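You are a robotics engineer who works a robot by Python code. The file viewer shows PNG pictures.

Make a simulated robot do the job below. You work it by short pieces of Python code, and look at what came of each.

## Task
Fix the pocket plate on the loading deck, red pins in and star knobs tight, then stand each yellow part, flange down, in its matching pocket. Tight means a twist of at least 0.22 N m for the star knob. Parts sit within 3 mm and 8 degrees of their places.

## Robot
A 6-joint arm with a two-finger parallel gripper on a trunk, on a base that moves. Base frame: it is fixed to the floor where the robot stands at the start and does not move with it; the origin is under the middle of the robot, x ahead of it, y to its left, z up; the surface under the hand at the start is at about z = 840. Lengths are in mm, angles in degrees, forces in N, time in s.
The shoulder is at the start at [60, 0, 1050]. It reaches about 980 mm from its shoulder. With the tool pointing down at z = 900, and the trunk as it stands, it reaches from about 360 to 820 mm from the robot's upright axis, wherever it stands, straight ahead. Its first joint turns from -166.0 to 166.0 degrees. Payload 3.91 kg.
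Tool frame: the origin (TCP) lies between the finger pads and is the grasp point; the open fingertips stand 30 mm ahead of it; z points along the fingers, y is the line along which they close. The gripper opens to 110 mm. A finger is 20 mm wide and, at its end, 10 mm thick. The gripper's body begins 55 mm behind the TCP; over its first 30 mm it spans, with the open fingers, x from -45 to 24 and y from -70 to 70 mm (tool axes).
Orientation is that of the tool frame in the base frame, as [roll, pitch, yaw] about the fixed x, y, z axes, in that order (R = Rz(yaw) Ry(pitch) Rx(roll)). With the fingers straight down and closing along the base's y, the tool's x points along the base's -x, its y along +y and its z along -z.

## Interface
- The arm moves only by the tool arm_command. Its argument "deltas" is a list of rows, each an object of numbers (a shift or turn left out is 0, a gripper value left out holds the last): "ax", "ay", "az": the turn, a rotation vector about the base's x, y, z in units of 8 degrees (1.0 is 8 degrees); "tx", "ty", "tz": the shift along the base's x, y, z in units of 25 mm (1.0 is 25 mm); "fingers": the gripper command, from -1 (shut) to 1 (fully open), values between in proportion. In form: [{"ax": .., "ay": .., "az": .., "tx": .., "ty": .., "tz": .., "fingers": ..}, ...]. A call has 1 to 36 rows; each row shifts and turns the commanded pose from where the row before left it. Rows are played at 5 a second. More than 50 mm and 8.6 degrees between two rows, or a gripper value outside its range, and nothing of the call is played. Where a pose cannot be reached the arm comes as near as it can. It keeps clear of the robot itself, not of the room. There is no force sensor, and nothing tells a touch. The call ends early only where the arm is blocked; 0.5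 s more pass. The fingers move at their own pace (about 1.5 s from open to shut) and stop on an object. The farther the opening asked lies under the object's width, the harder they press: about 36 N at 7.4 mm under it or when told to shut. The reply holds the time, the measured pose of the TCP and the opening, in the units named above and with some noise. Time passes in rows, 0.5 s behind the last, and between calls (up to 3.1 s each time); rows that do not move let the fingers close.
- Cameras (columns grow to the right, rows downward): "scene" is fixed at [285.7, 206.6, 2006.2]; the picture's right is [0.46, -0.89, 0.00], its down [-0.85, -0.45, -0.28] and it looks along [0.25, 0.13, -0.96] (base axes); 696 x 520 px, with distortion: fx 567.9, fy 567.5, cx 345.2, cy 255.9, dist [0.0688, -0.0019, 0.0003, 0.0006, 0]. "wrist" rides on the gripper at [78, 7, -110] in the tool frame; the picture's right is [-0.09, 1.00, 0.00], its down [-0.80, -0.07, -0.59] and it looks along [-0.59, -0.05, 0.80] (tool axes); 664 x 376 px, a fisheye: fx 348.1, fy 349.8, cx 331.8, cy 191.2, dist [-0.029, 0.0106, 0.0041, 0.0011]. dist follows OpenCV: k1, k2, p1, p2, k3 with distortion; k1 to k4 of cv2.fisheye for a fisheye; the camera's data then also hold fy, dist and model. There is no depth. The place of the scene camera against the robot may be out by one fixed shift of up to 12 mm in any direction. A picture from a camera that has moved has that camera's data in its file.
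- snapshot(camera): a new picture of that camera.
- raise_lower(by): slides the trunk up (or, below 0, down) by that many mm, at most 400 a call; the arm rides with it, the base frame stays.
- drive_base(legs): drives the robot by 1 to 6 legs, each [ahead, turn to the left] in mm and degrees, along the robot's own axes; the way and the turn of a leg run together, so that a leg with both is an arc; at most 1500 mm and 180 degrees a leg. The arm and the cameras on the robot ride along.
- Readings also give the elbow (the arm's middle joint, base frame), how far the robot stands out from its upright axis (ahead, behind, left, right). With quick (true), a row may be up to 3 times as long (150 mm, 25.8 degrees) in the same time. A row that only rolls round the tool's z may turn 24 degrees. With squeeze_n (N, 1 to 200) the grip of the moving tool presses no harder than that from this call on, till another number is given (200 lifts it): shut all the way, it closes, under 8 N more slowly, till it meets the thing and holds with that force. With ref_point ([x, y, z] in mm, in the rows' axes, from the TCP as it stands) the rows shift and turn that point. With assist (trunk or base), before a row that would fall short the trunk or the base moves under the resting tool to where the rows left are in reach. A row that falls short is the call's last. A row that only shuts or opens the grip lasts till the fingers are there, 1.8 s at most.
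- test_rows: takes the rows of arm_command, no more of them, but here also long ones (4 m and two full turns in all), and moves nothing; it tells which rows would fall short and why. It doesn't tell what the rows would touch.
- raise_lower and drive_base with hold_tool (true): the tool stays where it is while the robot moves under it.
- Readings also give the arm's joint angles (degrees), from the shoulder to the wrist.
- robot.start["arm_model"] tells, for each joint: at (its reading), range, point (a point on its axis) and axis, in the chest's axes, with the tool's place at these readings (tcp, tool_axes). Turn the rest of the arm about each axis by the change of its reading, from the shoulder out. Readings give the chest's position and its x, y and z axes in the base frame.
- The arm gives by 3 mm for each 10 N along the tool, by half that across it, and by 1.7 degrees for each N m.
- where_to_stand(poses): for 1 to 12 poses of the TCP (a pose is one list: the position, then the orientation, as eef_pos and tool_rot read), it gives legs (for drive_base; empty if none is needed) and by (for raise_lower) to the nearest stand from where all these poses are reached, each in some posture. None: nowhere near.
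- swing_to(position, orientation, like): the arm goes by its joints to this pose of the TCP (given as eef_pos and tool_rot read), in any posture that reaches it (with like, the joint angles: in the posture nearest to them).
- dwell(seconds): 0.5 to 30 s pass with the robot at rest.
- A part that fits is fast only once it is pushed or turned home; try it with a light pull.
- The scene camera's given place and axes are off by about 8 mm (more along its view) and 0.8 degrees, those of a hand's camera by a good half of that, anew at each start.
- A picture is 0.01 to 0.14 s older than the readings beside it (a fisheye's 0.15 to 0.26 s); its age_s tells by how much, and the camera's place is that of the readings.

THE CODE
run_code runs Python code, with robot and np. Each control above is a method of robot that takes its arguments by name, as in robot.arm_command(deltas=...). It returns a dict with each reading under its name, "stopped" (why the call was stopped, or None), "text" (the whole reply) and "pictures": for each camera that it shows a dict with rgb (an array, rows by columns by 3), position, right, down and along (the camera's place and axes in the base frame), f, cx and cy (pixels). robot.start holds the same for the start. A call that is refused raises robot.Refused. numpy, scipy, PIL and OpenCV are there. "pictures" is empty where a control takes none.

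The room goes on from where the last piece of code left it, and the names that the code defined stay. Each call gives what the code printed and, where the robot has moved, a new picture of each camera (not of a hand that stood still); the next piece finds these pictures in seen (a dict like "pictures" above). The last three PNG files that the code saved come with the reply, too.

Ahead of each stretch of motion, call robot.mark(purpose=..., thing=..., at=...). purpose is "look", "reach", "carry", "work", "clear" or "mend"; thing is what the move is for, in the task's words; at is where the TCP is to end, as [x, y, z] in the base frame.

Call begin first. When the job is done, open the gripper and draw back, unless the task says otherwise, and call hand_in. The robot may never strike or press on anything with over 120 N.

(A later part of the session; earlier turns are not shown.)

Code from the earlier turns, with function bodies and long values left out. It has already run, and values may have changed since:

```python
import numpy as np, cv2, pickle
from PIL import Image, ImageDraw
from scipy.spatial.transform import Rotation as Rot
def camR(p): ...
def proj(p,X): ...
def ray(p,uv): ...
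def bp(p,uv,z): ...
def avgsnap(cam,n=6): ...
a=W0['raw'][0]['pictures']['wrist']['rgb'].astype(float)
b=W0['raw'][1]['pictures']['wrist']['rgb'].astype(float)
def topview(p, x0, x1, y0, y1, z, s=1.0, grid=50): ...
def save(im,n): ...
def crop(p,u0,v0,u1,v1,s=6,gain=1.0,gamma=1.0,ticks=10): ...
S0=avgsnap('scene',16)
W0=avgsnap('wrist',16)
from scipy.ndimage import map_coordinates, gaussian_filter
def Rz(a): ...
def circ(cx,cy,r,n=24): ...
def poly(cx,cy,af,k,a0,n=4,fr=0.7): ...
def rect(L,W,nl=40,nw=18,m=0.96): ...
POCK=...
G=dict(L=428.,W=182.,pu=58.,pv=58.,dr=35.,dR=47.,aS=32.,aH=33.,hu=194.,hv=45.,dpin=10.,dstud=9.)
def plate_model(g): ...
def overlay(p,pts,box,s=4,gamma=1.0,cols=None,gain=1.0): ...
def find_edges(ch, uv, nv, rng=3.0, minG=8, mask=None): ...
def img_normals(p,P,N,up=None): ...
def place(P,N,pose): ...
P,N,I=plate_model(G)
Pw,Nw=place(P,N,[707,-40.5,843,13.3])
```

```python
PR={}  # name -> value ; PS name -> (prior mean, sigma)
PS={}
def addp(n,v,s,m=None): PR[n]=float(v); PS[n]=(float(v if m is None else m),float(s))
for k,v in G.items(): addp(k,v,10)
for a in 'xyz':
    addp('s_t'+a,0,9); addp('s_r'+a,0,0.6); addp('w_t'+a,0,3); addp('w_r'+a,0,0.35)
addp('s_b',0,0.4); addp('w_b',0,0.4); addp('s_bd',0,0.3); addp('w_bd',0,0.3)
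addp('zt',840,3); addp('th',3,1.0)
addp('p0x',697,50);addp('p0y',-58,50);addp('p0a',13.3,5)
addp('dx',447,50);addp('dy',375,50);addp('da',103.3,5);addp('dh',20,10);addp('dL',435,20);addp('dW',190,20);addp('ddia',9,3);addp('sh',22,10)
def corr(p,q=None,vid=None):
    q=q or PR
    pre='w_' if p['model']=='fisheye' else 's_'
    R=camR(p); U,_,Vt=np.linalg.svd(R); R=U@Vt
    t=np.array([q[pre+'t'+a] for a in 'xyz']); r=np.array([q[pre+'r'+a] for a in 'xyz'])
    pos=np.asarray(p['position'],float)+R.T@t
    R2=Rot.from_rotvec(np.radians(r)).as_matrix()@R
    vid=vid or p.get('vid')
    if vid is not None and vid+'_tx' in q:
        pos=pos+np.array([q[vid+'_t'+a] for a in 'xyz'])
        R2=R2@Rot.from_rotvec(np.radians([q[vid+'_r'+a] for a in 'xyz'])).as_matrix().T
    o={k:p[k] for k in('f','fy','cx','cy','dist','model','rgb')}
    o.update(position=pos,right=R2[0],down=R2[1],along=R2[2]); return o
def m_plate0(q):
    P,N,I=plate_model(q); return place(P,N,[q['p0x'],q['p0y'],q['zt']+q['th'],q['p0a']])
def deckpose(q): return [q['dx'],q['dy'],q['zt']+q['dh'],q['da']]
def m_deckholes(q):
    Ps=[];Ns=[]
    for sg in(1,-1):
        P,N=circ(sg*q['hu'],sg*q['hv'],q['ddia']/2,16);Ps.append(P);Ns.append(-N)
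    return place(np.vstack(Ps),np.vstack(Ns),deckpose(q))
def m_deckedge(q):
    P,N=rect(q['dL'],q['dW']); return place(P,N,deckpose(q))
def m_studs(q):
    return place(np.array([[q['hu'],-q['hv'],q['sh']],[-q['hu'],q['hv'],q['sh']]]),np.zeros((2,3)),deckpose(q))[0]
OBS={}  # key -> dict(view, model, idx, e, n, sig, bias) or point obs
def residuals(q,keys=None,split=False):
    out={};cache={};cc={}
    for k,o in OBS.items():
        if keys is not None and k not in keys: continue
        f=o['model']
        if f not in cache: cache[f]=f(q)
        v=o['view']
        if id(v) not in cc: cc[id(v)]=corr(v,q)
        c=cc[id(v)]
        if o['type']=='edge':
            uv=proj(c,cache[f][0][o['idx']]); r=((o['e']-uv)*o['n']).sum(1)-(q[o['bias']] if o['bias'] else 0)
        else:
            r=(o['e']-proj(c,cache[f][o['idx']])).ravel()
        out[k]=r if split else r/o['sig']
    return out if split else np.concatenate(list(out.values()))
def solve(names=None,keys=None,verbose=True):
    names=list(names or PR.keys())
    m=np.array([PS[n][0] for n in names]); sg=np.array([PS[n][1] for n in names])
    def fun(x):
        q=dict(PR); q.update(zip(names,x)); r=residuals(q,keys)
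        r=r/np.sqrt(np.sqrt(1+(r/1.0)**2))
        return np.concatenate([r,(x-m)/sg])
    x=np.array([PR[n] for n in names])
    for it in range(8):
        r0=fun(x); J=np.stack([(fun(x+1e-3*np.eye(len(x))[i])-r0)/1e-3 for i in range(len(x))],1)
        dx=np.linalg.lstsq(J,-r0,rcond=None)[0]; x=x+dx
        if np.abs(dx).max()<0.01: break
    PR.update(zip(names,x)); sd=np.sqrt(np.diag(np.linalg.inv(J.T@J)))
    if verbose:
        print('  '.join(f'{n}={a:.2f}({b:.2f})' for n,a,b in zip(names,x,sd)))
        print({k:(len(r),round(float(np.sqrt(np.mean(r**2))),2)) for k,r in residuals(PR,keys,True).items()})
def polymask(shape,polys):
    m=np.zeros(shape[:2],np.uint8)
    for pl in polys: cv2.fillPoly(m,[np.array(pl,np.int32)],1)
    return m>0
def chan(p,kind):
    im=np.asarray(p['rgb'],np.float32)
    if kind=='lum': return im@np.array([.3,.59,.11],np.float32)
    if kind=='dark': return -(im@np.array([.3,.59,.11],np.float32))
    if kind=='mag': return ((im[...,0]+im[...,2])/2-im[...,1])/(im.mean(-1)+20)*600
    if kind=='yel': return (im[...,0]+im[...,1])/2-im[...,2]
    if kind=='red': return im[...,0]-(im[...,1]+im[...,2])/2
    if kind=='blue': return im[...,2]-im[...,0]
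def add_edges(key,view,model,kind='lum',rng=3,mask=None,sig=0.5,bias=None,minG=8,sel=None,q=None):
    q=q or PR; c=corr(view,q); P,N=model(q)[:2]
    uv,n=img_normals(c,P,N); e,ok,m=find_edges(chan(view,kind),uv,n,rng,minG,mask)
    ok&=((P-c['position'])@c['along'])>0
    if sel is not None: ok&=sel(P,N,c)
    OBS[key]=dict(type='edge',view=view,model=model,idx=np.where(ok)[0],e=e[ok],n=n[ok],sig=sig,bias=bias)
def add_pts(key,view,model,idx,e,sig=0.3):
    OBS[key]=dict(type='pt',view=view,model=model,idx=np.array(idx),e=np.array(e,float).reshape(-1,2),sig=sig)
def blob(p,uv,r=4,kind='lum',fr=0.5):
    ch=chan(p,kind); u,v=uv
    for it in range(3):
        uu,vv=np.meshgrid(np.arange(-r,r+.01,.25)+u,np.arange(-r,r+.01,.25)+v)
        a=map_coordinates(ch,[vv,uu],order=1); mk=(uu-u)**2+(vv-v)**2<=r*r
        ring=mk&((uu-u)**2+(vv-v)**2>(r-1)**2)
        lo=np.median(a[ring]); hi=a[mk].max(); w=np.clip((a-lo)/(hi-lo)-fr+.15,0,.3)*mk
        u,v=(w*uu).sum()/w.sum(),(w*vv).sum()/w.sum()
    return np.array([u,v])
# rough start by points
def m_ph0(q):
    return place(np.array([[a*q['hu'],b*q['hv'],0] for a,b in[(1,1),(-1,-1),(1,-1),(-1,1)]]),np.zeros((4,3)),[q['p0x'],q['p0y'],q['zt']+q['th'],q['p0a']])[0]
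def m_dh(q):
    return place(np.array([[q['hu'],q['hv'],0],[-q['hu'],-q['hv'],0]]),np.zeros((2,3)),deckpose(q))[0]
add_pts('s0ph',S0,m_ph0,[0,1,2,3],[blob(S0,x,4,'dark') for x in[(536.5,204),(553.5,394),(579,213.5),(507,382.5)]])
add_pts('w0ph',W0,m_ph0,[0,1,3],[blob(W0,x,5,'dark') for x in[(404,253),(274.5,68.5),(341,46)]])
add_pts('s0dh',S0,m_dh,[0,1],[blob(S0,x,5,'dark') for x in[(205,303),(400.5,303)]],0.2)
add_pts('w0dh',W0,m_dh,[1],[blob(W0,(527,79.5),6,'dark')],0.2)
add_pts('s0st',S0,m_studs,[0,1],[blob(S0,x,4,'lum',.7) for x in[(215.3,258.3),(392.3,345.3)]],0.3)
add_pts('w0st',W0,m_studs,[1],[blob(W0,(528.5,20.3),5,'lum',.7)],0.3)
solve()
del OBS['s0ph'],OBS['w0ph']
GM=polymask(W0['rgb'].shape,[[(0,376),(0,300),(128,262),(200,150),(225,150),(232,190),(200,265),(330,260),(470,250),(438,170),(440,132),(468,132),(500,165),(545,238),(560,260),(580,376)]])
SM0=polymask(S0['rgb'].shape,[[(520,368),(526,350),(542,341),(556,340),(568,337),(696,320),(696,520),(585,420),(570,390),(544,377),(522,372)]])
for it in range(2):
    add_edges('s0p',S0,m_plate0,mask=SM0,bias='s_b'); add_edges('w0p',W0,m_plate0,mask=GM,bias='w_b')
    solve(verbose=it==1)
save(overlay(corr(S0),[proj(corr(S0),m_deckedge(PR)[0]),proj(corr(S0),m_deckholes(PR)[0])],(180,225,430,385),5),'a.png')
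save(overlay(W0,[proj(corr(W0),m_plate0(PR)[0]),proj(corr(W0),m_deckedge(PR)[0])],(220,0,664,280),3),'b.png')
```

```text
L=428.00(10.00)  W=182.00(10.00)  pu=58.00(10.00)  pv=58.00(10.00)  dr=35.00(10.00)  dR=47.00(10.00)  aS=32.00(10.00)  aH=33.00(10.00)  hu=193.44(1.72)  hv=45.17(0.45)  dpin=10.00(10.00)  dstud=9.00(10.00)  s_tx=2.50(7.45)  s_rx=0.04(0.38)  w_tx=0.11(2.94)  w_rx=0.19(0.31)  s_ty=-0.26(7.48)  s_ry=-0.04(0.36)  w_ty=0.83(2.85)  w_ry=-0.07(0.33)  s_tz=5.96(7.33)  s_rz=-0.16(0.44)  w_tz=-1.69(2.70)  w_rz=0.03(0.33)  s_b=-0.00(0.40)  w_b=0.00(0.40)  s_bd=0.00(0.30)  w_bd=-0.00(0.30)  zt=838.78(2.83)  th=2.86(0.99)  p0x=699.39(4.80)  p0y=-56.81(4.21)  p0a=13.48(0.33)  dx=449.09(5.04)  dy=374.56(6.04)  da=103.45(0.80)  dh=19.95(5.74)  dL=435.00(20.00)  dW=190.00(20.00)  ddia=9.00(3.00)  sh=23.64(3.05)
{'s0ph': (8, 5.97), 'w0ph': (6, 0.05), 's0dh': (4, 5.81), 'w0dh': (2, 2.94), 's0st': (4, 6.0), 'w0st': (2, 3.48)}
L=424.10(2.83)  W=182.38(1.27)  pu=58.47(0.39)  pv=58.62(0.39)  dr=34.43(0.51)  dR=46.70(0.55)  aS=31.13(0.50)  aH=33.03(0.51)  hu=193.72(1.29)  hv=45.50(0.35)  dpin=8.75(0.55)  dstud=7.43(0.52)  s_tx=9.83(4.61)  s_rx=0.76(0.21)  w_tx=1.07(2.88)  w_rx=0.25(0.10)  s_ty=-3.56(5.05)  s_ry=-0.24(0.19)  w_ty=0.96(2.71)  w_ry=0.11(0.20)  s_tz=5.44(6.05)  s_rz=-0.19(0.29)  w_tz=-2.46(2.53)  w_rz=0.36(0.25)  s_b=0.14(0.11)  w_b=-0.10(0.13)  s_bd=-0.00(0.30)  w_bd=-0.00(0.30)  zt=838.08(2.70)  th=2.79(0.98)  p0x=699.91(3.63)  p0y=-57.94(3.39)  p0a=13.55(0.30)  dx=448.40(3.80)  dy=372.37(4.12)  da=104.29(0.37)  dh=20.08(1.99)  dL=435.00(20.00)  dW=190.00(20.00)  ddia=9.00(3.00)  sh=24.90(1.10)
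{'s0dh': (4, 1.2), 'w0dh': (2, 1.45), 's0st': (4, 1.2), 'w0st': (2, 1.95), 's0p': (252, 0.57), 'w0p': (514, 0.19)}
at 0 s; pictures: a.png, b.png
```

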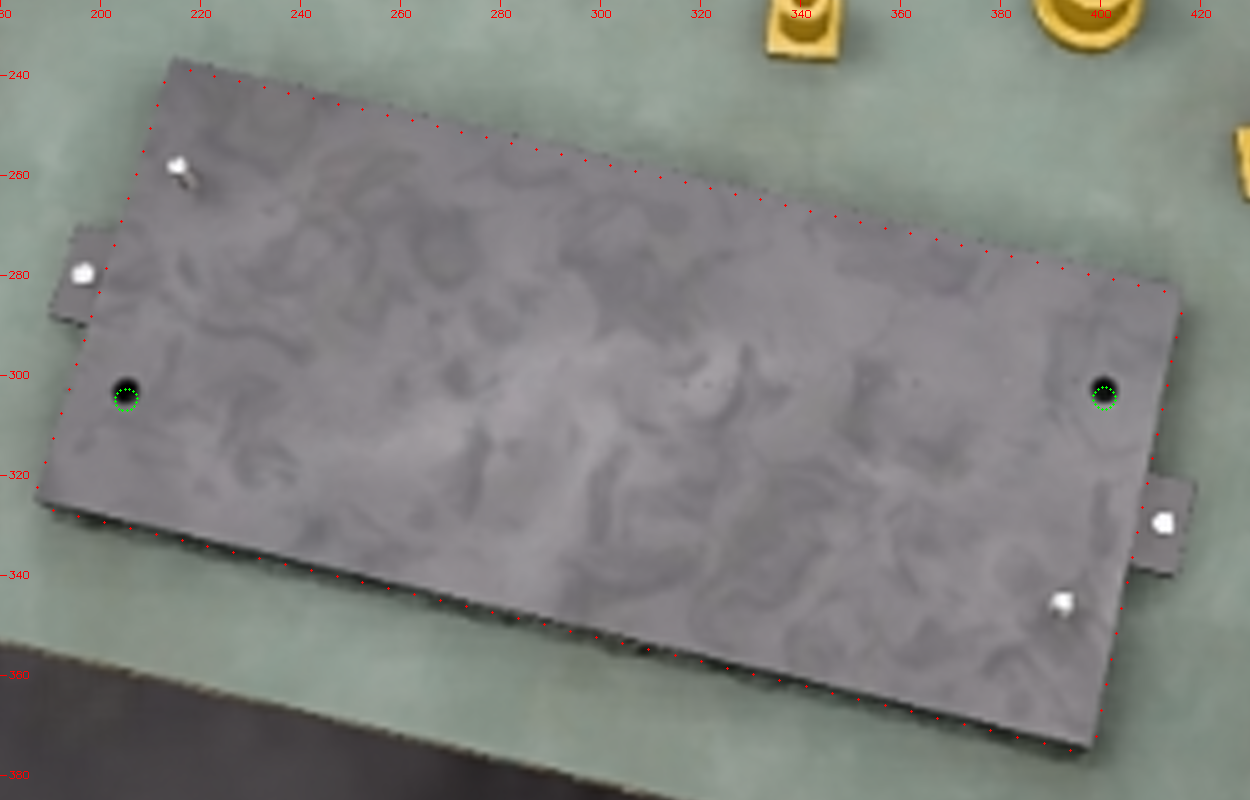

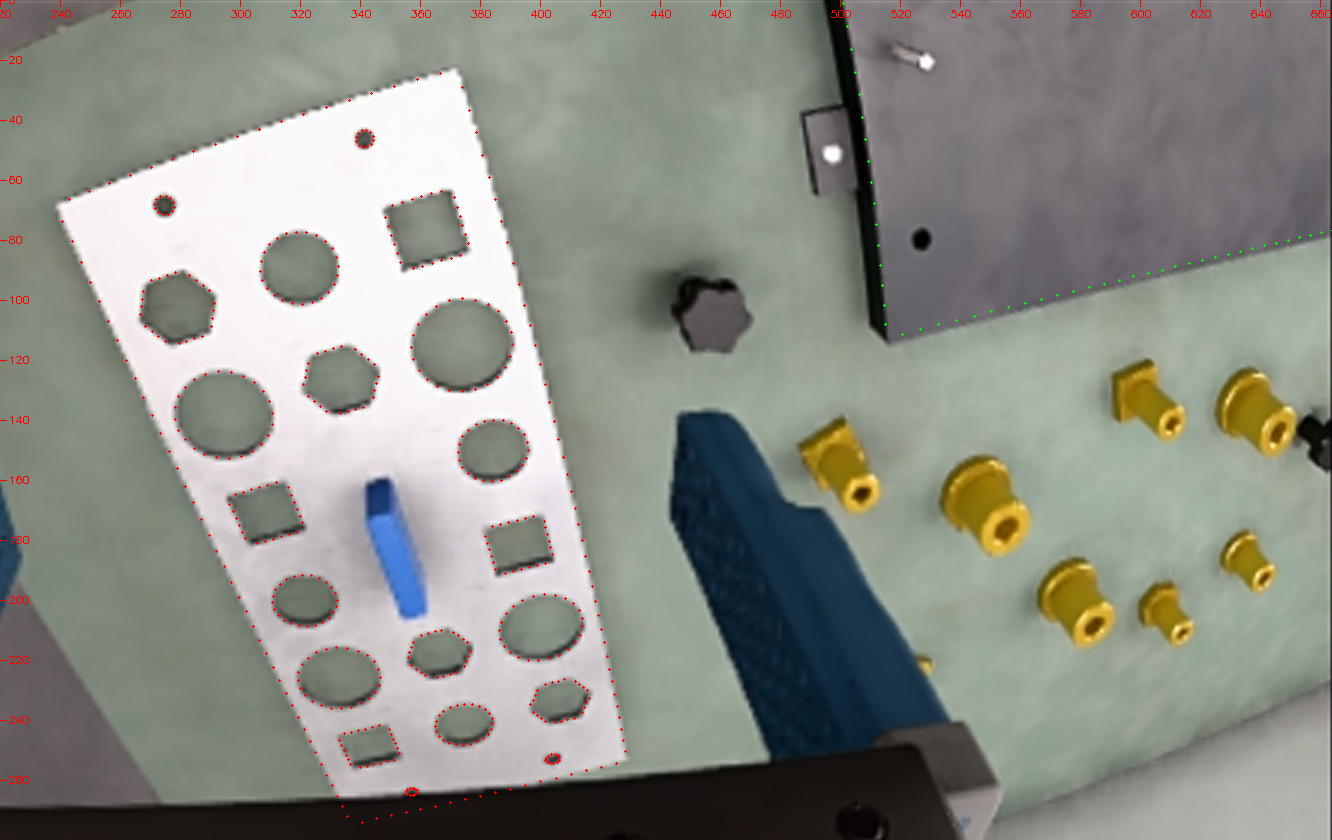

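```python
def solve(names=None,keys=None,verbose=True,its=10):
    names=list(names or PR.keys())
    m=np.array([PS[n][0] for n in names]); sg=np.array([PS[n][1] for n in names])
    def fun(x):
        q=dict(PR); q.update(zip(names,x)); return residuals(q,keys)
    x=np.array([PR[n] for n in names]); E=np.eye(len(x))
    for it in range(its):
        r0=fun(x); J=np.stack([(fun(x+1e-3*E[i])-r0)/1e-3 for i in range(len(x))],1)
        dx=np.zeros(len(x))
        for k in range(12):
            rr=r0+J@dx
            w=np.ones(len(rr)) if (it==0 and k==0) else 1/np.sqrt(1+(rr/1.5)**2)
            A=np.vstack([J*w[:,None],np.diag(1/sg)]); b=-np.concatenate([r0*w,(x-m)/sg])
            dx=np.linalg.solve(A.T@A,A.T@b)
        x=x+dx
        if np.abs(dx).max()<0.01: break
    PR.update(zip(names,x)); sd=np.sqrt(np.diag(np.linalg.inv(A.T@A)))
    SD.update(zip(names,sd))
    if verbose:
        sh=verbose if isinstance(verbose,(list,tuple)) else names
        print('  '.join(f'{n}={PR[n]:.2f}({SD[n]:.2f})' for n in sh))
        print({k:(len(r),round(float(np.sqrt(np.mean(r**2))),2)) for k,r in residuals(PR,keys,True).items() if len(r)})
SD={}
solve(verbose=False)
def farside(P,N,c): return ((P-c['position'])*N).sum(1)>0
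for it in range(2):
    add_edges('s0p',S0,m_plate0,mask=SM0,bias='s_b'); add_edges('w0p',W0,m_plate0,mask=GM,bias='w_b')
    add_edges('s0de',S0,m_deckedge,'dark',rng=2.5,minG=4,bias='s_bd',sel=farside); add_edges('s0de2',S0,m_deckedge,'lum',rng=2.5,minG=8,sel=lambda *a:~farside(*a),sig=1.0)
    add_edges('w0de',W0,m_deckedge,'dark',rng=2.5,minG=4,bias='w_bd',sel=farside,mask=GM); add_edges('w0de2',W0,m_deckedge,'lum',rng=2.5,minG=8,sel=lambda *a:~farside(*a),mask=GM)
    solve(verbose=it==1)
# parts: bore centres in the scene picture
PT={'H1':(144,168.3),'H2':(178.3,185.7),'H3':(223,177.7),'H4':(336.3,141.7),'r1':(109.7,226.3),'r2':(142.5,309),'r3':(235,138.5),'r4':(299.5,143),
    'S1':(114.3,261.3),'S2':(340.7,224),'S3':(438,252.3),'S4':(433,168.7),'R1':(297.3,199.5),'R2':(399.2,219.3),'R3':(372.7,168),'R4':(452.5,120.3)}
PTs={k:blob(S0,v,4.5 if k[0]!='R' else 6,'dark') for k,v in PT.items()}
WT={'S3':(507,164.3),'R2':(555,176),'R3':(584.3,208.3),'H4':(613.5,210.7),'r4':(640.7,192.3),'S2':(610.3,141),'R1':(646,144)}
cs,cw=corr(S0),corr(W0)
def tri(obs):
    A=np.zeros((3,3));b=np.zeros(3)
    for c,uv in obs:
        d=ray(c,np.array(uv,float)); M=np.eye(3)-np.outer(d,d); w=1/np.linalg.norm(c['position']-np.array([600,300,860]))*c['f'];A+=M*w*w;b+=M@c['position']*w*w
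    X=np.linalg.solve(A,b); return X,[np.round(proj(c,X)-uv,1) for c,uv in obs]
for k,v in WT.items(): print(k,tri([(cs,PTs[k]),(cw,blob(W0,v,4.5 if k[0]=='R' else 3.5,'dark'))]))
print('knob',tri([(cs,(456.7,310)),(cw,(458,106.5))]))
print('handle far/near top',tri([(cs,(552.3,276.5)),(cw,(357.5,205.5))]),tri([(cs,(548,307.7)),(cw,(346.5,171.3))]))
```

```text
L=424.60(2.78)  W=182.41(1.24)  pu=58.51(0.38)  pv=58.57(0.38)  dr=34.70(0.47)  dR=46.84(0.52)  aS=30.91(0.46)  aH=32.94(0.47)  hu=193.74(1.26)  hv=45.39(0.31)  dpin=9.02(0.47)  dstud=7.65(0.45)  s_tx=8.17(3.90)  s_rx=0.75(0.15)  w_tx=0.45(2.86)  w_rx=0.27(0.09)  s_ty=-3.51(4.34)  s_ry=-0.38(0.14)  w_ty=0.66(2.70)  w_ry=0.09(0.19)  s_tz=6.89(5.92)  s_rz=-0.29(0.29)  w_tz=-2.60(2.52)  w_rz=0.28(0.25)  s_b=-0.12(0.10)  w_b=-0.09(0.12)  s_bd=0.55(0.16)  w_bd=0.03(0.21)  zt=838.14(2.68)  th=2.79(0.98)  p0x=699.83(3.58)  p0y=-58.30(3.36)  p0a=13.50(0.30)  dx=452.38(3.64)  dy=373.14(3.98)  da=104.21(0.30)  dh=19.95(1.32)  dL=434.56(2.87)  dW=191.02(1.34)  ddia=9.00(3.00)  sh=24.09(0.83)
{'s0dh': (4, 0.09), 'w0dh': (2, 0.19), 's0st': (4, 0.2), 'w0st': (2, 0.04), 's0p': (465, 0.11), 'w0p': (514, 0.19), 's0de': (36, 0.86), 's0de2': (40, 0.13), 'w0de': (30, 0.11), 'w0de2': (16, 0.2)}
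S3 (array([669.32, 175.13, 878.95]), [array([-0.1,  0.1]), array([-0. ,  0.1])])
R2 (array([697.95, 276.95, 876.82]), [array([-0.1,  0.1]), array([-0. ,  0.1])])
R3 (array([776.2 , 377.89, 877.13]), [array([-0.,  0.]), array([-0.,  0.])])
H4 (array([796.75, 476.77, 873.29]), [array([-0.1,  0.1]), array([-0. ,  0.1])])
r4 (array([757.59, 546.75, 871.93]), [array([-0.1,  0.1]), array([-0. ,  0.1])])
S2 (array([631.93, 380.37, 878.84]), [array([-0.1,  0.1]), array([-0. ,  0.1])])
R1 (array([638.64, 486.97, 877.22]), [array([-0.1,  0.1]), array([-0. ,  0.1])])
knob (array([581.7 ,  90.36, 864.5 ]), [array([ 0.1, -0.1]), array([ 0.1, -0.2])])
handle far/near top (array([731.74, -51.87, 871.85]), [array([ 0.3, -0. ]), array([ 0.2, -0.2])]) (array([664.68, -65.22, 879.63]), [array([-0.3,  0. ]), array([-0.2,  0.2])])
at 0 s; pictures: none, as the robot has not moved
```

```python
cs=corr(S0)
TA=14.2; eu=Rz(TA)[:,0]; ev=Rz(TA)[:,1]
def uvz(X): return np.array([X@eu,X@ev,X[2]])
PP={k:bp(cs,v,877.) for k,v in PTs.items()}
PP['pinA']=bp(cs,np.array([178,119.5]),895.);PP['pinB']=bp(cs,np.array([201,124.5]),895.)
PP['k1']=bp(cs,np.array([456.7,310]),864.5);PP['k2']=bp(cs,np.array([267,176.5]),864.5)
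PP['plate']=np.array([PR['p0x'],PR['p0y'],870]);PP['deck']=np.array([PR['dx'],PR['dy'],858])
J=np.array([165,300])
for k,X in PP.items(): print(k,X,uvz(X),round(np.linalg.norm(uvz(X)[:2]-J)))
for px in [(3,314),(180,346),(400,402),(560,445)]: print('edge',uvz(bp(cs,np.array(px,float),838.)))
for z in(200,300):
  for px in [(345,433),(325,441),(305,470),(440,478),(455,500),(390,451)]: print('base',z,bp(cs,np.array(px,float),z))
for z in (600,900,1050):
  for px in [(322,480),(298,490),(392,518)]: print('trunk',z,bp(cs,np.array(px,float),z))
save(crop(S0,0,300,696,520,2,gamma=0.55,ticks=50),'a.png')
```

```text
H1 [551.23 808.22 877.  ] [732.65 648.31 877.  ] 666
H2 [550.48 724.45 877.  ] [711.38 567.27 877.  ] 608
H3 [609.81 650.76 877.  ] [750.81 481.29 877.  ] 613
H4 [795.3  475.79 877.  ] [887.72 266.16 877.  ] 724
r1 [409.41 799.84 877.  ] [593.11 674.97 877.  ] 569
r2 [294.49 647.5  877.  ] [444.33 555.47 877.  ] 379
r3 [700.85 673.76 877.  ] [844.71 481.25 877.  ] 703
r4 [755.89 545.1  877.  ] [866.51 343.02 877.  ] 703
S1 [351.16 750.44 877.  ] [524.52 641.36 877.  ] 496
S2 [632.73 380.61 877.  ] [706.76 213.77 877.  ] 549
S3 [670.16 174.99 877.  ] [692.61   5.24 877.  ] 604
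S4 [834.31 262.61 877.  ] [873.24  49.92 877.  ] 751
R1 [639.06 486.96 877.  ] [738.99 315.32 877.  ] 574
R2 [698.12 276.83 877.  ] [744.7   97.12 877.  ] 614
R3 [776.35 377.87 877.  ] [845.32 175.88 877.  ] 692
R4 [956.55 273.38 877.  ] [994.38  30.37 877.  ] 872
pinA [676.27 795.92 895.  ] [850.85 605.71 895.  ] 751
pinB [688.96 746.8  895.  ] [851.1  554.97 895.  ] 732
k1 [581.37  90.49 864.5 ] [585.81 -54.89 864.5 ] 550
k2 [659.27 573.47 864.5 ] [779.8  394.23 864.5 ] 622
plate [699.83 -58.3  870.  ] [ 664.14 -228.19  870.  ] 727
deck [452.38 373.14 858.  ] [530.09 250.76 858.  ] 368
edge [376.93 835.29 838.  ]
edge [392.29 473.43 838.  ]
edge [385.08  18.31 838.  ]
edge [ 379.19 -294.74  838.  ]
base 200 [252.8  171.27 200.  ]
base 200 [205.26 214.19 200.  ]
base 200 [107.38 229.09 200.  ]
base 200 [ 270.89 -133.25  200.  ]
base 200 [ 237.55 -195.69  200.  ]
base 200 [269.53  28.98 200.  ]
base 300 [255.1  172.97 300.  ]
base 300 [210.2 213.5 300. ]
base 300 [117.76 227.58 300.  ]
base 300 [ 272.18 -114.64  300.  ]
base 300 [ 240.7  -173.61  300.  ]
base 300 [270.9   38.58 300.  ]
trunk 600 [148.07 178.43 600.  ]
trunk 600 [104.85 217.14 600.  ]
trunk 600 [151.23   2.57 600.  ]
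trunk 900 [179.37 183.44 900.  ]
trunk 900 [145.41 213.86 900.  ]
trunk 900 [181.86  45.25 900.  ]
trunk 1050 [ 195.02  185.95 1050.  ]
trunk 1050 [ 165.69  212.22 1050.  ]
trunk 1050 [ 197.17   66.59 1050.  ]
at 0 s; pictures: a.png
```

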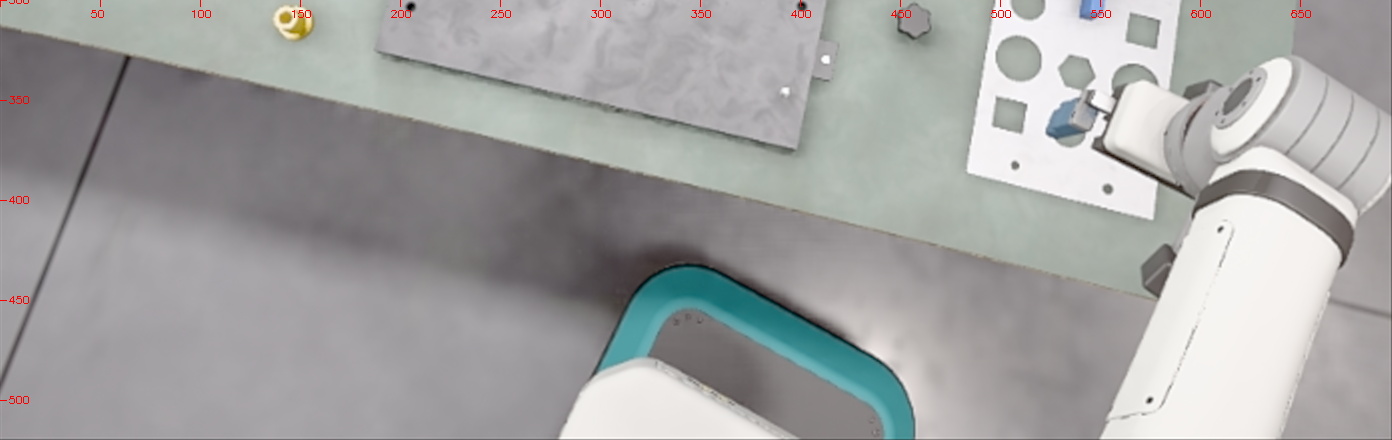

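```python
def Rtool(yaw,tilt=0,tdir=None):
    # yaw: heading of the tool's -x (0 = as at start); tilt: fingers lean towards the tool's -x
    R=Rz(yaw)@np.diag([-1.,1,-1])
    if tilt: R=Rot.from_rotvec(-np.radians(tilt)*R[:,1]).as_matrix()@R
    return R
def rowfor(p0,R0,p1,R1,f=None):
    d=(np.asarray(p1)-p0)/25; a=np.degrees(Rot.from_matrix(R1@R0.T).as_rotvec())/8
    r=dict(tx=d[0],ty=d[1],tz=d[2],ax=a[0],ay=a[1],az=a[2]); r={k:float(v) for k,v in r.items()}
    if f is not None: r['fingers']=float(f)
    return r
p0=np.array([480,-68.2,1165.7]);R0=Rtool(0)
for p1,R1 in [([365,0,900],Rtool(0)),([355,0,900],Rtool(0)),([345,0,900],Rtool(0)),([365,0,970],Rtool(0)),([365,0,900],Rtool(45)),([365,0,900],Rtool(90)),([815,0,890],Rtool(0)),([815,0,970],Rtool(0)),([828,0,890],Rtool(0)),([932,0,880],Rtool(0,30)),([932,0,880],Rtool(0,35)),([932,0,940],Rtool(0,35)),([480,0,905],Rtool(0,35))]:
    r=robot.test_rows(deltas=[rowfor(p0,R0,p1,R1)]); print(p1,R1[:,2],r['text'][:330])
```

```text
[365, 0, 900] [ 0.  0. -1.] every row is in reach
[355, 0, 900] [ 0.  0. -1.] every row is in reach
[345, 0, 900] [ 0.  0. -1.] would fall short: row 1 (row 1: joint 3 at its end (1 is at the shoulder); short by 5.0 mm and 0.0 degrees; the last pose is in reach with the trunk moved by -50.0 mm; with assist the robot looks for a place from which the rows are in reach)
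[365, 0, 970] [ 0.  0. -1.] every row is in reach
[365, 0, 900] [ 0.  0. -1.] every row is in reach
[365, 0, 900] [ 0.  0. -1.] every row is in reach
[815, 0, 890] [ 0.  0. -1.] every row is in reach
[815, 0, 970] [ 0.  0. -1.] every row is in reach
[828, 0, 890] [ 0.  0. -1.] every row is in reach
[932, 0, 880] [ 0.5   0.   -0.87] every row is in reach
[932, 0, 880] [ 0.57  0.   -0.82] every row is in reach
[932, 0, 940] [ 0.57  0.   -0.82] every row is in reach
[480, 0, 905] [ 0.57  0.   -0.82] would fall short: row 1 (row 1: the arm can't take that pose from this posture; short by 52.0 mm and 7.0 degrees; another posture of the arm reaches the last pose; with assist the robot looks for a place from which the rows are in reach)
at 0 s; pictures: scene, wrist
```

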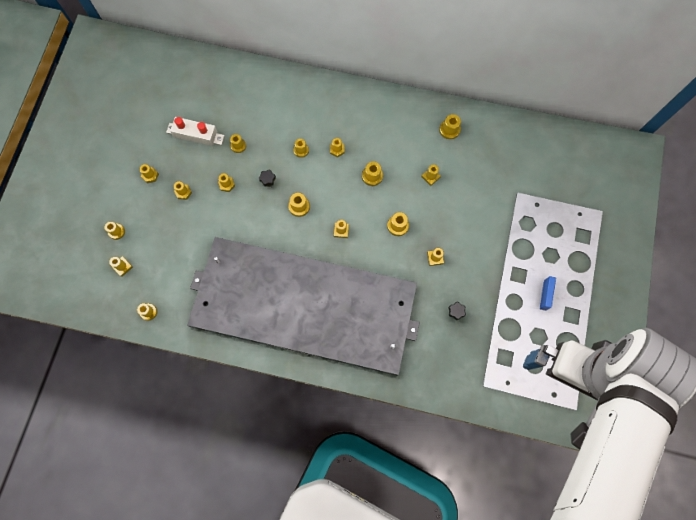

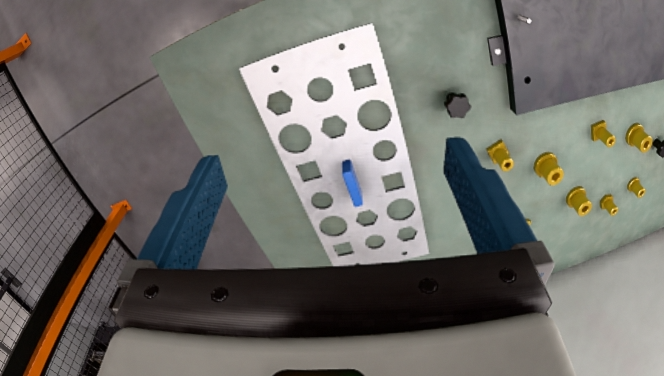

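```python
LOG=[]
def log(r):
    LOG.append({k:v for k,v in r.items() if k not in('pictures',)}|{'cam':({a:b for a,b in r['pictures']['wrist'].items() if a!='rgb'} if 'wrist' in r.get('pictures',{}) else None)})
    return r
log(robot.start)
robot.mark(purpose='reach',thing='pocket plate',at=[518,354,1165])
r=log(robot.drive_base(legs=[[0,90],[259,0],[60,-75.8]])); print(r['text'])
W1=avgsnap('wrist',10); S1=avgsnap('scene',10)
print({a:b for a,b in W1.items() if a not in('rgb','raw')})
save(crop(W1,0,0,664,376,2,ticks=50),'a.png')
```

```text
clock: 9.8
eef_pos: [509.0, 384.1, 1165.1]
tool_rot: [179.9, -0.1, -164.4]
grip_width: 110.1
joint angles: [9.5, 3.5, 0.0, 104.1, 0.0, 72.5, -9.6]
elbow: [147.7, 344.9, 1445.9]
trunk travel left (down, up): [-475.0, 135.0]
robot x, y, heading: [31.1, 322.7, 15.5]
stands out: [525.0, 260.0, 263.0, 263.0]
chest position: [27.1, 321.8, 1049.5]
chest axes: [[0.9634, 0.2681, 0.0], [-0.2681, 0.9634, 0.0002], [0.0, -0.0001, 1.0]]
{'position': array([ 431.9,  369.1, 1277.4]), 'right': array([-0.18,  0.98,  0.  ]), 'down': array([0.79, 0.15, 0.59]), 'along': array([ 0.58,  0.11, -0.8 ]), 'f': 348.1, 'cx': 331.8, 'cy': 191.2, 'fy': 349.8, 'dist': array([-0.03,  0.01,  0.  ,  0.  ]), 'model': 'fisheye', 'age_s': 0.167}
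at 10 s; pictures: scene, wrist, a.png
```

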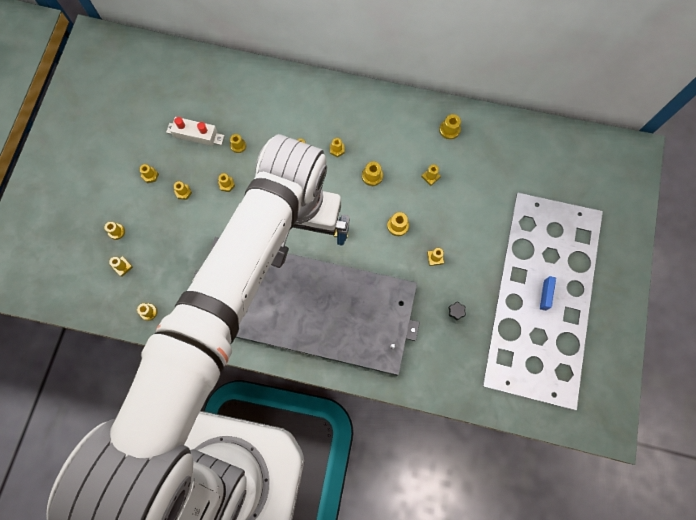

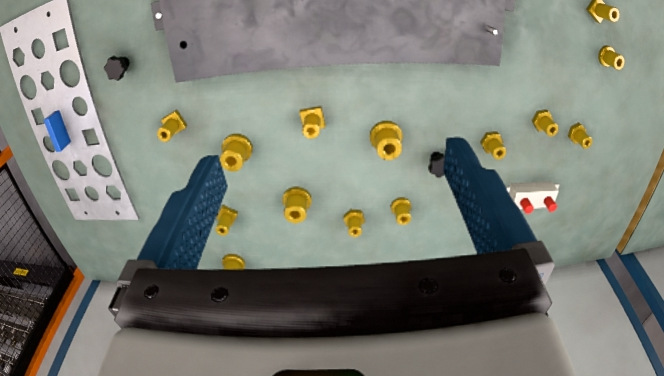

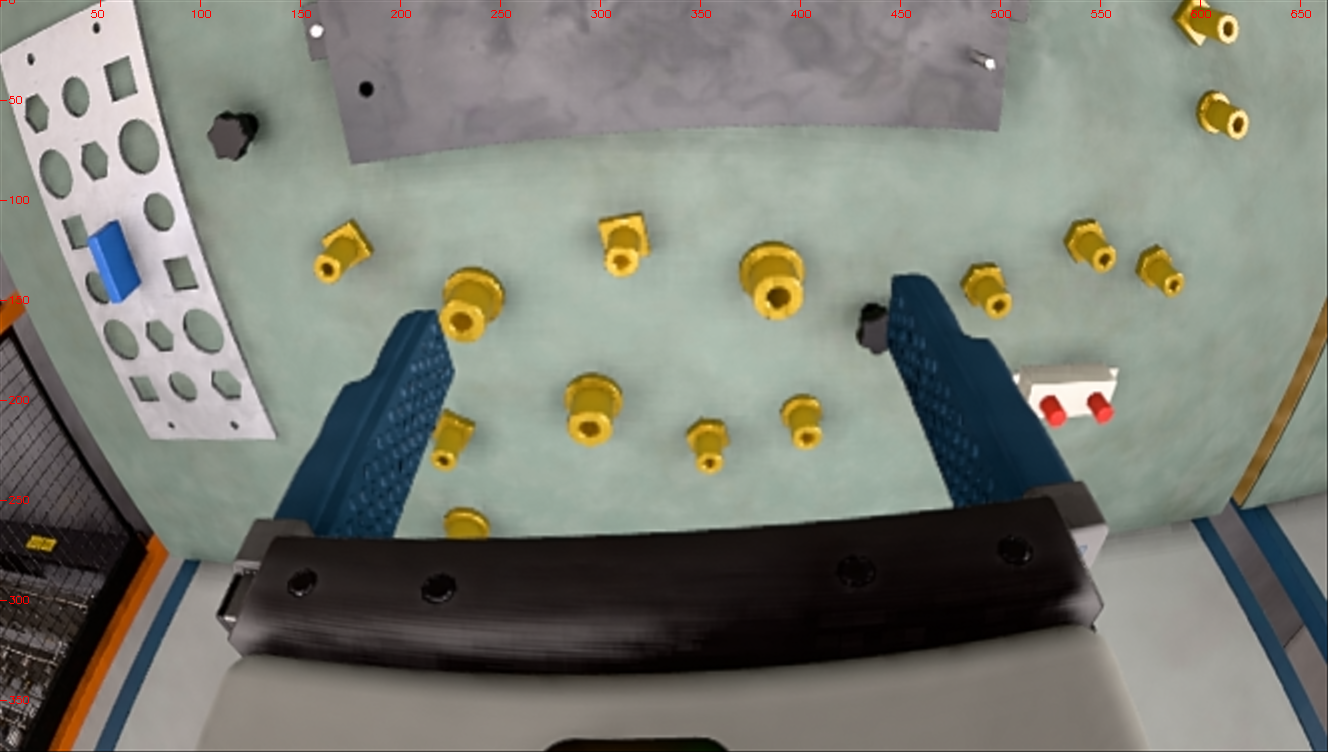

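```python
np.set_printoptions(precision=4)
for q in W1['raw'][:3]: print({a:b for a,b in q['pictures']['wrist'].items() if a in('position','along','right','age_s')})
print({a:b for a,b in seen['wrist'].items() if a in('position','along','right','age_s')})
print(LOG[-1]['cam'])
def Rread(r): return Rot.from_euler('xyz',r['tool_rot'],degrees=True).as_matrix()
for r,w in((LOG[0],W0),(LOG[1],W1)):
    R=Rread(r); print(R.T@(w['position']-np.array(r['eef_pos'])),(camR(w)@R).ravel())
np.set_printoptions(precision=2)
```

```text
{'position': array([ 431.9,  369.1, 1277.4]), 'right': array([-0.1824,  0.9832,  0.0004]), 'along': array([ 0.5833,  0.1085, -0.8049]), 'age_s': 0.167}
{'position': array([ 431.9,  369.1, 1277.4]), 'right': array([-0.1824,  0.9832,  0.0004]), 'along': array([ 0.5833,  0.1085, -0.8049]), 'age_s': 0.167}
{'position': array([ 431.9,  369.1, 1277.4]), 'right': array([-0.1824,  0.9832,  0.0004]), 'along': array([ 0.5833,  0.1085, -0.8049]), 'age_s': 0.167}
{'position': array([ 431.9,  369.1, 1277.4]), 'right': array([-0.1824,  0.9832,  0.0004]), 'along': array([ 0.5833,  0.1085, -0.8049]), 'age_s': 0.167}
None
[  77.3    6.8 -110.9] [-0.0876  0.9961  0.0013 -0.8019 -0.0697 -0.5935 -0.591  -0.053   0.8049]
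[  78.4895    6.482  -112.152 ] [-0.0887  0.996   0.0012 -0.8008 -0.0706 -0.5948 -0.5924 -0.0538  0.8038]
at 10 s; pictures: none, as the robot has not moved
```

```python
def regview(p,vid,st=0.6,sr=0.07):
    p['vid']=vid
    for a in 'xyz': addp(vid+'_t'+a,0,st); addp(vid+'_r'+a,0,sr)
regview(W0,'v0');regview(W1,'v1')
PN=list(PT.keys())
for k in PN: addp(k+'x',PP[k][0],30); addp(k+'y',PP[k][1],30)
for t in 'HrSR': addp('h'+t,38,8)
def m_bores(q): return np.array([[q[k+'x'],q[k+'y'],q['zt']+q['h'+k[0]]] for k in PN])
add_pts('s0b',S0,m_bores,range(16),[PTs[k] for k in PN],0.2)
add_pts('w0b',W0,m_bores,[PN.index(k) for k in WT],[blob(W0,v,4.5 if k[0]=='R' else 3.5,'dark') for k,v in WT.items()],0.35)
WT1={'S3':(163.7,134.7),'R2':(231,161),'S2':(310.5,130.5),'R1':(389,148.5),'H3':(499,152.5),'H2':(552.3,129.3),'H1':(587,142.3),'r1':(619,61.7),'S1':(613.7,14.5),'S4':(221.7,230.3),'R3':(295,214.3),'H4':(354.7,231.3),'r4':(403.5,218.7)}
add_pts('w1b',W1,m_bores,[PN.index(k) for k in WT1],[blob(W1,v,6 if k[0]=='R' else 4,'dark') for k,v in WT1.items()],0.35)
add_pts('w1dh',W1,m_dh,[1],[blob(W1,(183,44.5),6,'dark')],0.2)
add_pts('w1st',W1,m_studs,[0],[blob(W1,(495,31.7),4.5,'lum',.7)],0.3)
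solve(verbose=False)
for it in range(2):
    add_edges('w1p',W1,m_plate0,mask=GM|polymask(GM.shape,[[(42,118),(58,108),(72,142),(58,154)]]),bias='w_b',rng=2.5)
    add_edges('s0p',S1,m_plate0,bias='s_b')
    add_edges('w1de',W1,m_deckedge,'dark',rng=2.5,minG=4,bias='w_bd',sel=farside,mask=GM)
    solve(verbose=it==1)
```

```text
L=422.10(1.14)  W=181.34(0.54)  pu=58.21(0.15)  pv=58.27(0.16)  dr=34.68(0.27)  dR=46.78(0.28)  aS=30.91(0.26)  aH=32.94(0.27)  hu=192.74(0.51)  hv=45.15(0.15)  dpin=9.09(0.32)  dstud=7.71(0.32)  s_tx=8.78(2.85)  s_rx=0.79(0.11)  w_tx=1.42(2.53)  w_rx=0.19(0.06)  s_ty=-4.30(3.32)  s_ry=-0.46(0.09)  w_ty=0.46(2.53)  w_ry=0.26(0.10)  s_tz=11.50(2.93)  s_rz=-0.44(0.13)  w_tz=-1.48(2.20)  w_rz=0.20(0.12)  s_b=-0.07(0.06)  w_b=-0.05(0.06)  s_bd=0.37(0.15)  w_bd=0.10(0.18)  zt=839.62(2.23)  th=3.03(0.94)  p0x=698.76(3.11)  p0y=-58.80(3.06)  p0a=13.32(0.14)  dx=453.99(2.64)  dy=371.56(2.63)  da=104.06(0.14)  dh=19.02(1.03)  dL=432.05(1.20)  dW=190.84(0.65)  ddia=9.00(3.00)  sh=24.44(0.65)  v0_tx=0.05(0.58)  v0_rx=0.04(0.05)  v0_ty=-0.10(0.59)  v0_ry=-0.07(0.06)  v0_tz=0.56(0.50)  v0_rz=-0.03(0.05)  v1_tx=-0.11(0.58)  v1_rx=-0.07(0.06)  v1_ty=0.14(0.59)  v1_ry=0.04(0.06)  v1_tz=-0.50(0.50)  v1_rz=0.03(0.05)  H1x=554.05(3.11)  H1y=805.63(3.33)  H2x=553.20(3.03)  H2y=722.09(3.17)  H3x=612.13(3.07)  H3y=648.41(3.13)  H4x=796.71(3.35)  H4y=473.07(3.23)  r1x=412.75(2.90)  r1y=798.42(3.14)  r2x=297.50(2.64)  r2y=646.53(2.74)  r3x=703.55(3.28)  r3y=671.54(3.32)  r4x=758.05(3.31)  r4y=542.80(3.23)  S1x=353.97(2.78)  S1y=745.88(2.90)  S2x=632.38(2.95)  S2y=377.61(2.89)  S3x=669.15(3.00)  S3y=173.56(2.93)  S4x=832.42(3.33)  S4y=259.99(3.20)  R1x=639.69(3.00)  R1y=483.80(2.97)  R2x=697.89(3.06)  R2y=274.63(2.97)  R3x=776.05(3.24)  R3y=374.93(3.13)  R4x=955.13(3.63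)  R4y=270.52(3.44)  hH=34.90(1.39)  hr=33.66(1.47)  hS=40.71(1.12)  hR=38.59(1.15)
{'s0dh': (4, 0.03), 'w0dh': (2, 0.06), 's0st': (4, 0.12), 'w0st': (2, 0.04), 's0p': (548, 0.11), 'w0p': (514, 0.19), 's0de': (36, 1.02), 's0de2': (40, 0.19), 'w0de': (30, 0.13), 'w0de2': (16, 0.2), 's0b': (32, 0.05), 'w0b': (14, 0.05), 'w1b': (26, 0.14), 'w1dh': (2, 0.06), 'w1st': (2, 0.15), 'w1p': (529, 0.13), 'w1de': (46, 0.49)}
at 10 s; pictures: none, as the robot has not moved
```

```python
# nominal mount (camera in tool frame)
MP=np.array([78.,6.7,-110.3]); MR=np.array([[-0.0880,0.9961,0.0012],[-0.8015,-0.0701,-0.5940],[-0.5916,-0.0533,0.8045]])
U,_,Vt=np.linalg.svd(MR);MR=U@Vt
def toolcam(p,q=None):
    o=dict(p); o.update(position=MP,right=MR[0],down=MR[1],along=MR[2]); o.pop('vid',None); return corr(o,q)
def seg(a,b,n=12): return np.linspace(np.array(a,float),np.array(b,float),n)
def fingerpts(w):
    o=[]
    for sg in(1,-1):
        y=sg*w/2;y2=sg*(w/2+10)
        o+=[seg([10,y,30],[-10,y,30]),seg([10,y,30],[10,y2,30],6),seg([10,y,30],[10,y,-40],30),seg([-10,y,30],[-10,y,-40],30),seg([10,y2,30],[10,y2,0])]
    return np.vstack(o)
tc=toolcam(W1)
a=overlay(W1,proj(tc,fingerpts(110)),(120,130,250,280),5,gamma=0.55);b=overlay(W1,proj(tc,fingerpts(110)),(425,120,555,270),5,gamma=0.55)
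save(np.hstack([a,b]),'a.png')
```

```text
at 10 s; pictures: a.png
```

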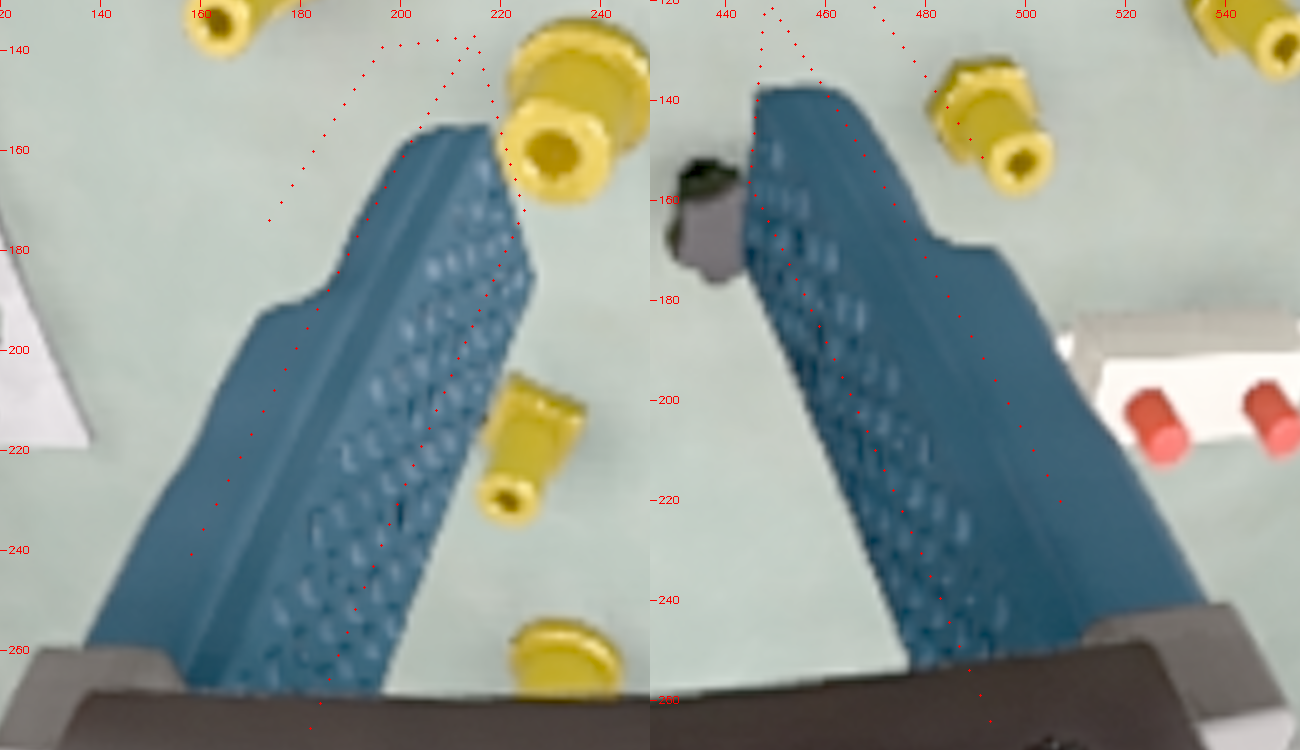

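```python
def onplane(c,uv,n,d):
    r=ray(c,np.array(uv,float)); o=c['position']; return o+r*((d-o@n)/(r@n))
print(tc['position'])
for a,b in [((217.7,155),(446.3,137.5)),((226.8,186),(443.5,171)),((196,268),(477,253)),((171.5,193),(494,170))]:
    A=onplane(tc,a,np.array([0,1,0]),-55);B=onplane(tc,b,np.array([0,1,0]),55)
    ra=ray(tc,np.array(a));rb=ray(tc,np.array(b))
    # same x,z and 110 apart
    sol=np.linalg.lstsq(np.stack([-ra,rb],1),np.array([0,110,0]),rcond=None)[0]
    print(A,B,'|',tc['position']+ra*sol[0],tc['position']+rb*sol[1])
for a,b in [((151,291.5),(507.5,275.3)),((219,294.5),(428,285.5))]:
    ra=ray(tc,np.array(a));rb=ray(tc,np.array(b))
    print(ra/ra[2],rb/rb[2])
save(crop(W1,90,120,580,376,2.7,gamma=0.5,ticks=20),'a.png')
```

```text
[  78.38    8.16 -111.76]
[  1.49 -55.    27.53] [ 0.25 55.   30.39] | [  0.85 -55.52  28.67] [ 1.12 54.48 28.82]
[-16.79 -55.    27.25] [-18.35  55.    29.62] | [-17.47 -55.45  28.24] [-17.43  54.55  28.26]
[-17.22 -55.   -27.47] [-18.89  55.   -26.21] | [-17.88 -55.44 -26.89] [-17.98  54.56 -27.01]
[ 15.37 -55.   -21.34] [ 17.62  55.   -24.06] | [ 16.24 -54.13 -22.59] [ 16.49  55.87 -22.42]
[-1.34 -1.12  1.  ] [-1.34  0.76  1.  ]
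[-1.34 -0.7   1.  ] [-1.34  0.34  1.  ]
at 10 s; pictures: a.png
```

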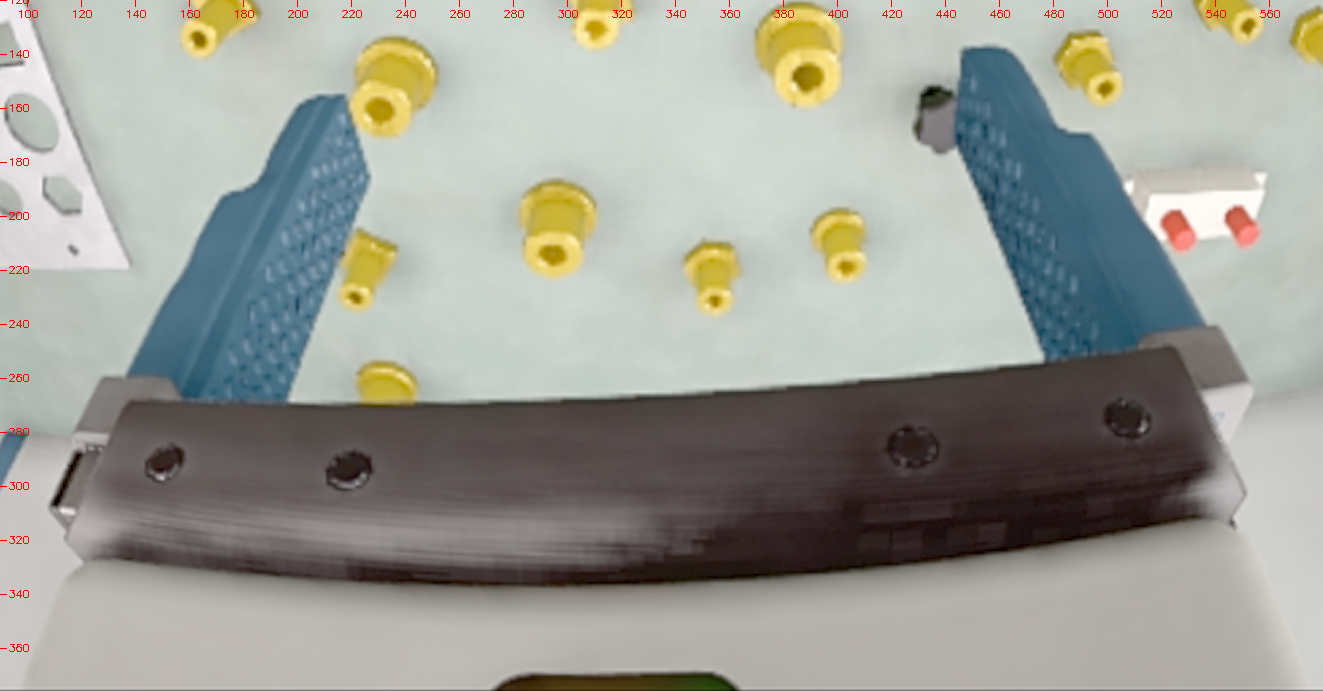

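```python
from scipy.spatial.transform import Slerp
def campose_tcp(p):
    R=camR(p);U,_,Vt=np.linalg.svd(R);R=U@Vt; Rt=R.T@MR
    return np.asarray(p['position'])-Rt@MP,Rt
def yawof(R): return np.degrees(np.arctan2(-R[0,1],R[1,1]))
def rv(R): return np.degrees(Rot.from_matrix(R).as_rotvec())
pc,Rc=campose_tcp(W1); r=LOG[-1]
CMD=dict(p=(pc+np.array(r['eef_pos']))/2,R=Rtool((yawof(Rc)+yawof(Rread(r)))/2),w=110.)
print(CMD,pc,yawof(Rc))
def plan(wps,v=42,wv=8.0,acc=14,blend=35,vend=None):
    """wps: list of dict(p,R,w,v) ; returns list of (p,R,w) one per row. Corners are rounded."""
    P=[CMD['p']];Rs=[CMD['R']];Ws=[CMD['w']];V=[];B=[]
    for w in wps:
        P.append(np.array(w.get('p',P[-1]),float));Rs.append(w.get('R',Rs[-1]));Ws.append(w.get('w',Ws[-1]));V.append(w.get('v',v));B.append(w.get('b',blend))
    n=len(V); k=v/wv
    Ls=[max(np.linalg.norm(P[i+1]-P[i]),k*np.linalg.norm(rv(Rs[i+1]@Rs[i].T)),1e-3) for i in range(n)]
    S=np.concatenate([[0],np.cumsum(Ls)])
    sl=Slerp(S,Rot.from_matrix(np.array(Rs))); P=np.array(P)
    lin=lambda s:np.array([np.interp(s,S,P[:,j]) for j in range(3)])
    bl=[min(B[i-1],Ls[i-1]*.5,Ls[i]*.5) for i in range(1,n)]
    def at(s):
        s=min(max(s,0),S[-1]); p=lin(s); R=sl(s).as_matrix()
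        for i in range(1,n):
            b=bl[i-1]
            if b>0 and abs(s-S[i])<b:
                t=(s-S[i]+b)/(2*b); p=(1-t)**2*lin(S[i]-b)+2*t*(1-t)*P[i]+t*t*lin(S[i]+b)
                ra=rv(sl(max(S[i]-b,0)).as_matrix()@Rs[i].T); rb=rv(sl(min(S[i]+b,S[-1])).as_matrix()@Rs[i].T)
                R=Rot.from_rotvec(np.radians((1-t)**2*ra+t*t*rb)).as_matrix()@Rs[i]
        return p,R,float(np.interp(s,S,Ws))
    ss=np.linspace(0,S[-1],max(60,int(S[-1]*2))); ds=ss[1]
    vv=np.array([V[min(np.searchsorted(S,s,'right')-1,n-1)] for s in ss],float); vv[0]=vv[-1]=min(acc*.3,vv[-1])
    if vend: vv[-1]=vend
    for i in range(1,len(ss)): vv[i]=min(vv[i],np.sqrt(vv[i-1]**2+2*acc*ds))
    for i in range(len(ss)-2,-1,-1): vv[i]=min(vv[i],np.sqrt(vv[i+1]**2+2*acc*ds))
    T=np.concatenate([[0],np.cumsum(2*ds/(vv[1:]+vv[:-1]))]); N=max(1,int(np.ceil(T[-1])))
    return [at(np.interp(T[-1]*(i+1)/N,T,ss)) for i in range(N)]
def torows(poses):
    rows=[];p,R,w=CMD['p'],CMD['R'],CMD['w']
    for p1,R1,w1 in poses:
        rows.append(rowfor(p,R,p1,R1,np.clip(w1/55-1,-1,1) if abs(w1-w)>1e-6 else None)); p,R,w=p1,R1,w1
    return rows
def report(r):
    e=np.array(r['eef_pos'])-CMD['p']; a=rv(Rread(r)@CMD['R'].T)
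    s=f"t={r['clock']} cmd={CMD['p']} yaw={yawof(CMD['R']):.1f} err={e} rot={a} grip={r['grip_width']} j={r['joint angles']} stopped={r['stopped']}"
    if 'wrist' in r.get('pictures',{}):
        pc,Rc=campose_tcp(r['pictures']['wrist']); s+=f" camerr={pc-CMD['p']} {rv(Rc@CMD['R'].T)}"
    print(s)
def play(poses,test=True,quiet=False,**kw):
    while poses:
        ch,poses=poses[:36],poses[36:]
        rows=torows(ch)
        if test:
            t=robot.test_rows(deltas=rows)['text']
            if 'every row is in reach' not in t: raise RuntimeError(t)
        r=log(robot.arm_command(deltas=rows,**kw))
        CMD.update(p=ch[-1][0],R=ch[-1][1],w=ch[-1][2]); LOG[-1]['cmd']=dict(CMD)
        if not quiet: report(r)
        if r['stopped']: print(r['text']); raise RuntimeError('stopped')
    return r
def move(wps,v=42,wv=8.0,acc=14,blend=35,**kw): return play(plan(wps,v,wv,acc,blend),**kw)
def grip(w,**kw): return play([(CMD['p'],CMD['R'],w)],test=False,**kw)
yawP=PR['p0a']; Rg=Rtool(yawP)
pg=np.array([PR['p0x'],PR['p0y'],880])+Rg[:,0]*6
robot.mark(purpose='reach',thing='pocket plate',at=pg.tolist())
r=move([dict(p=pg+[-10,40,130],R=Rg,w=50,b=70),dict(p=pg+[0,0,65])])
print(r.keys())
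W2=avgsnap('wrist',10)
save(overlay(W2,[proj(corr(W2),m_plate0(PR)[0])],(0,0,664,376),2),'a.png')
```

```text
{'p': array([ 508.86,  383.91, 1166.07]), 'R': array([[-0.96, -0.27,  0.  ],
       [-0.27,  0.96,  0.  ],
       [ 0.  ,  0.  , -1.  ]]), 'w': 110.0} [ 508.72  383.73 1167.04] 15.558775216852695
t=13.6 cmd=[692.92 -60.19 945.  ] yaw=13.3 err=[ 0.08 -1.31 -0.7 ] rot=[ 0.31 -0.03 -0.12] grip=49.8 j=[48.9, 59.3, 0.0, 47.6, 0.3, 73.3, -46.6] stopped=None
dict_keys(['stopped', 'text', 'clock', 'eef_pos', 'tool_rot', 'grip_width', 'joint angles', 'elbow', "joints allow a turn about the tool's z of", 'trunk travel left (down, up)', 'robot x, y, heading', 'stands out', 'chest position', 'chest axes', 'pictures'])
at 14 s; pictures: scene, wrist, a.png
```

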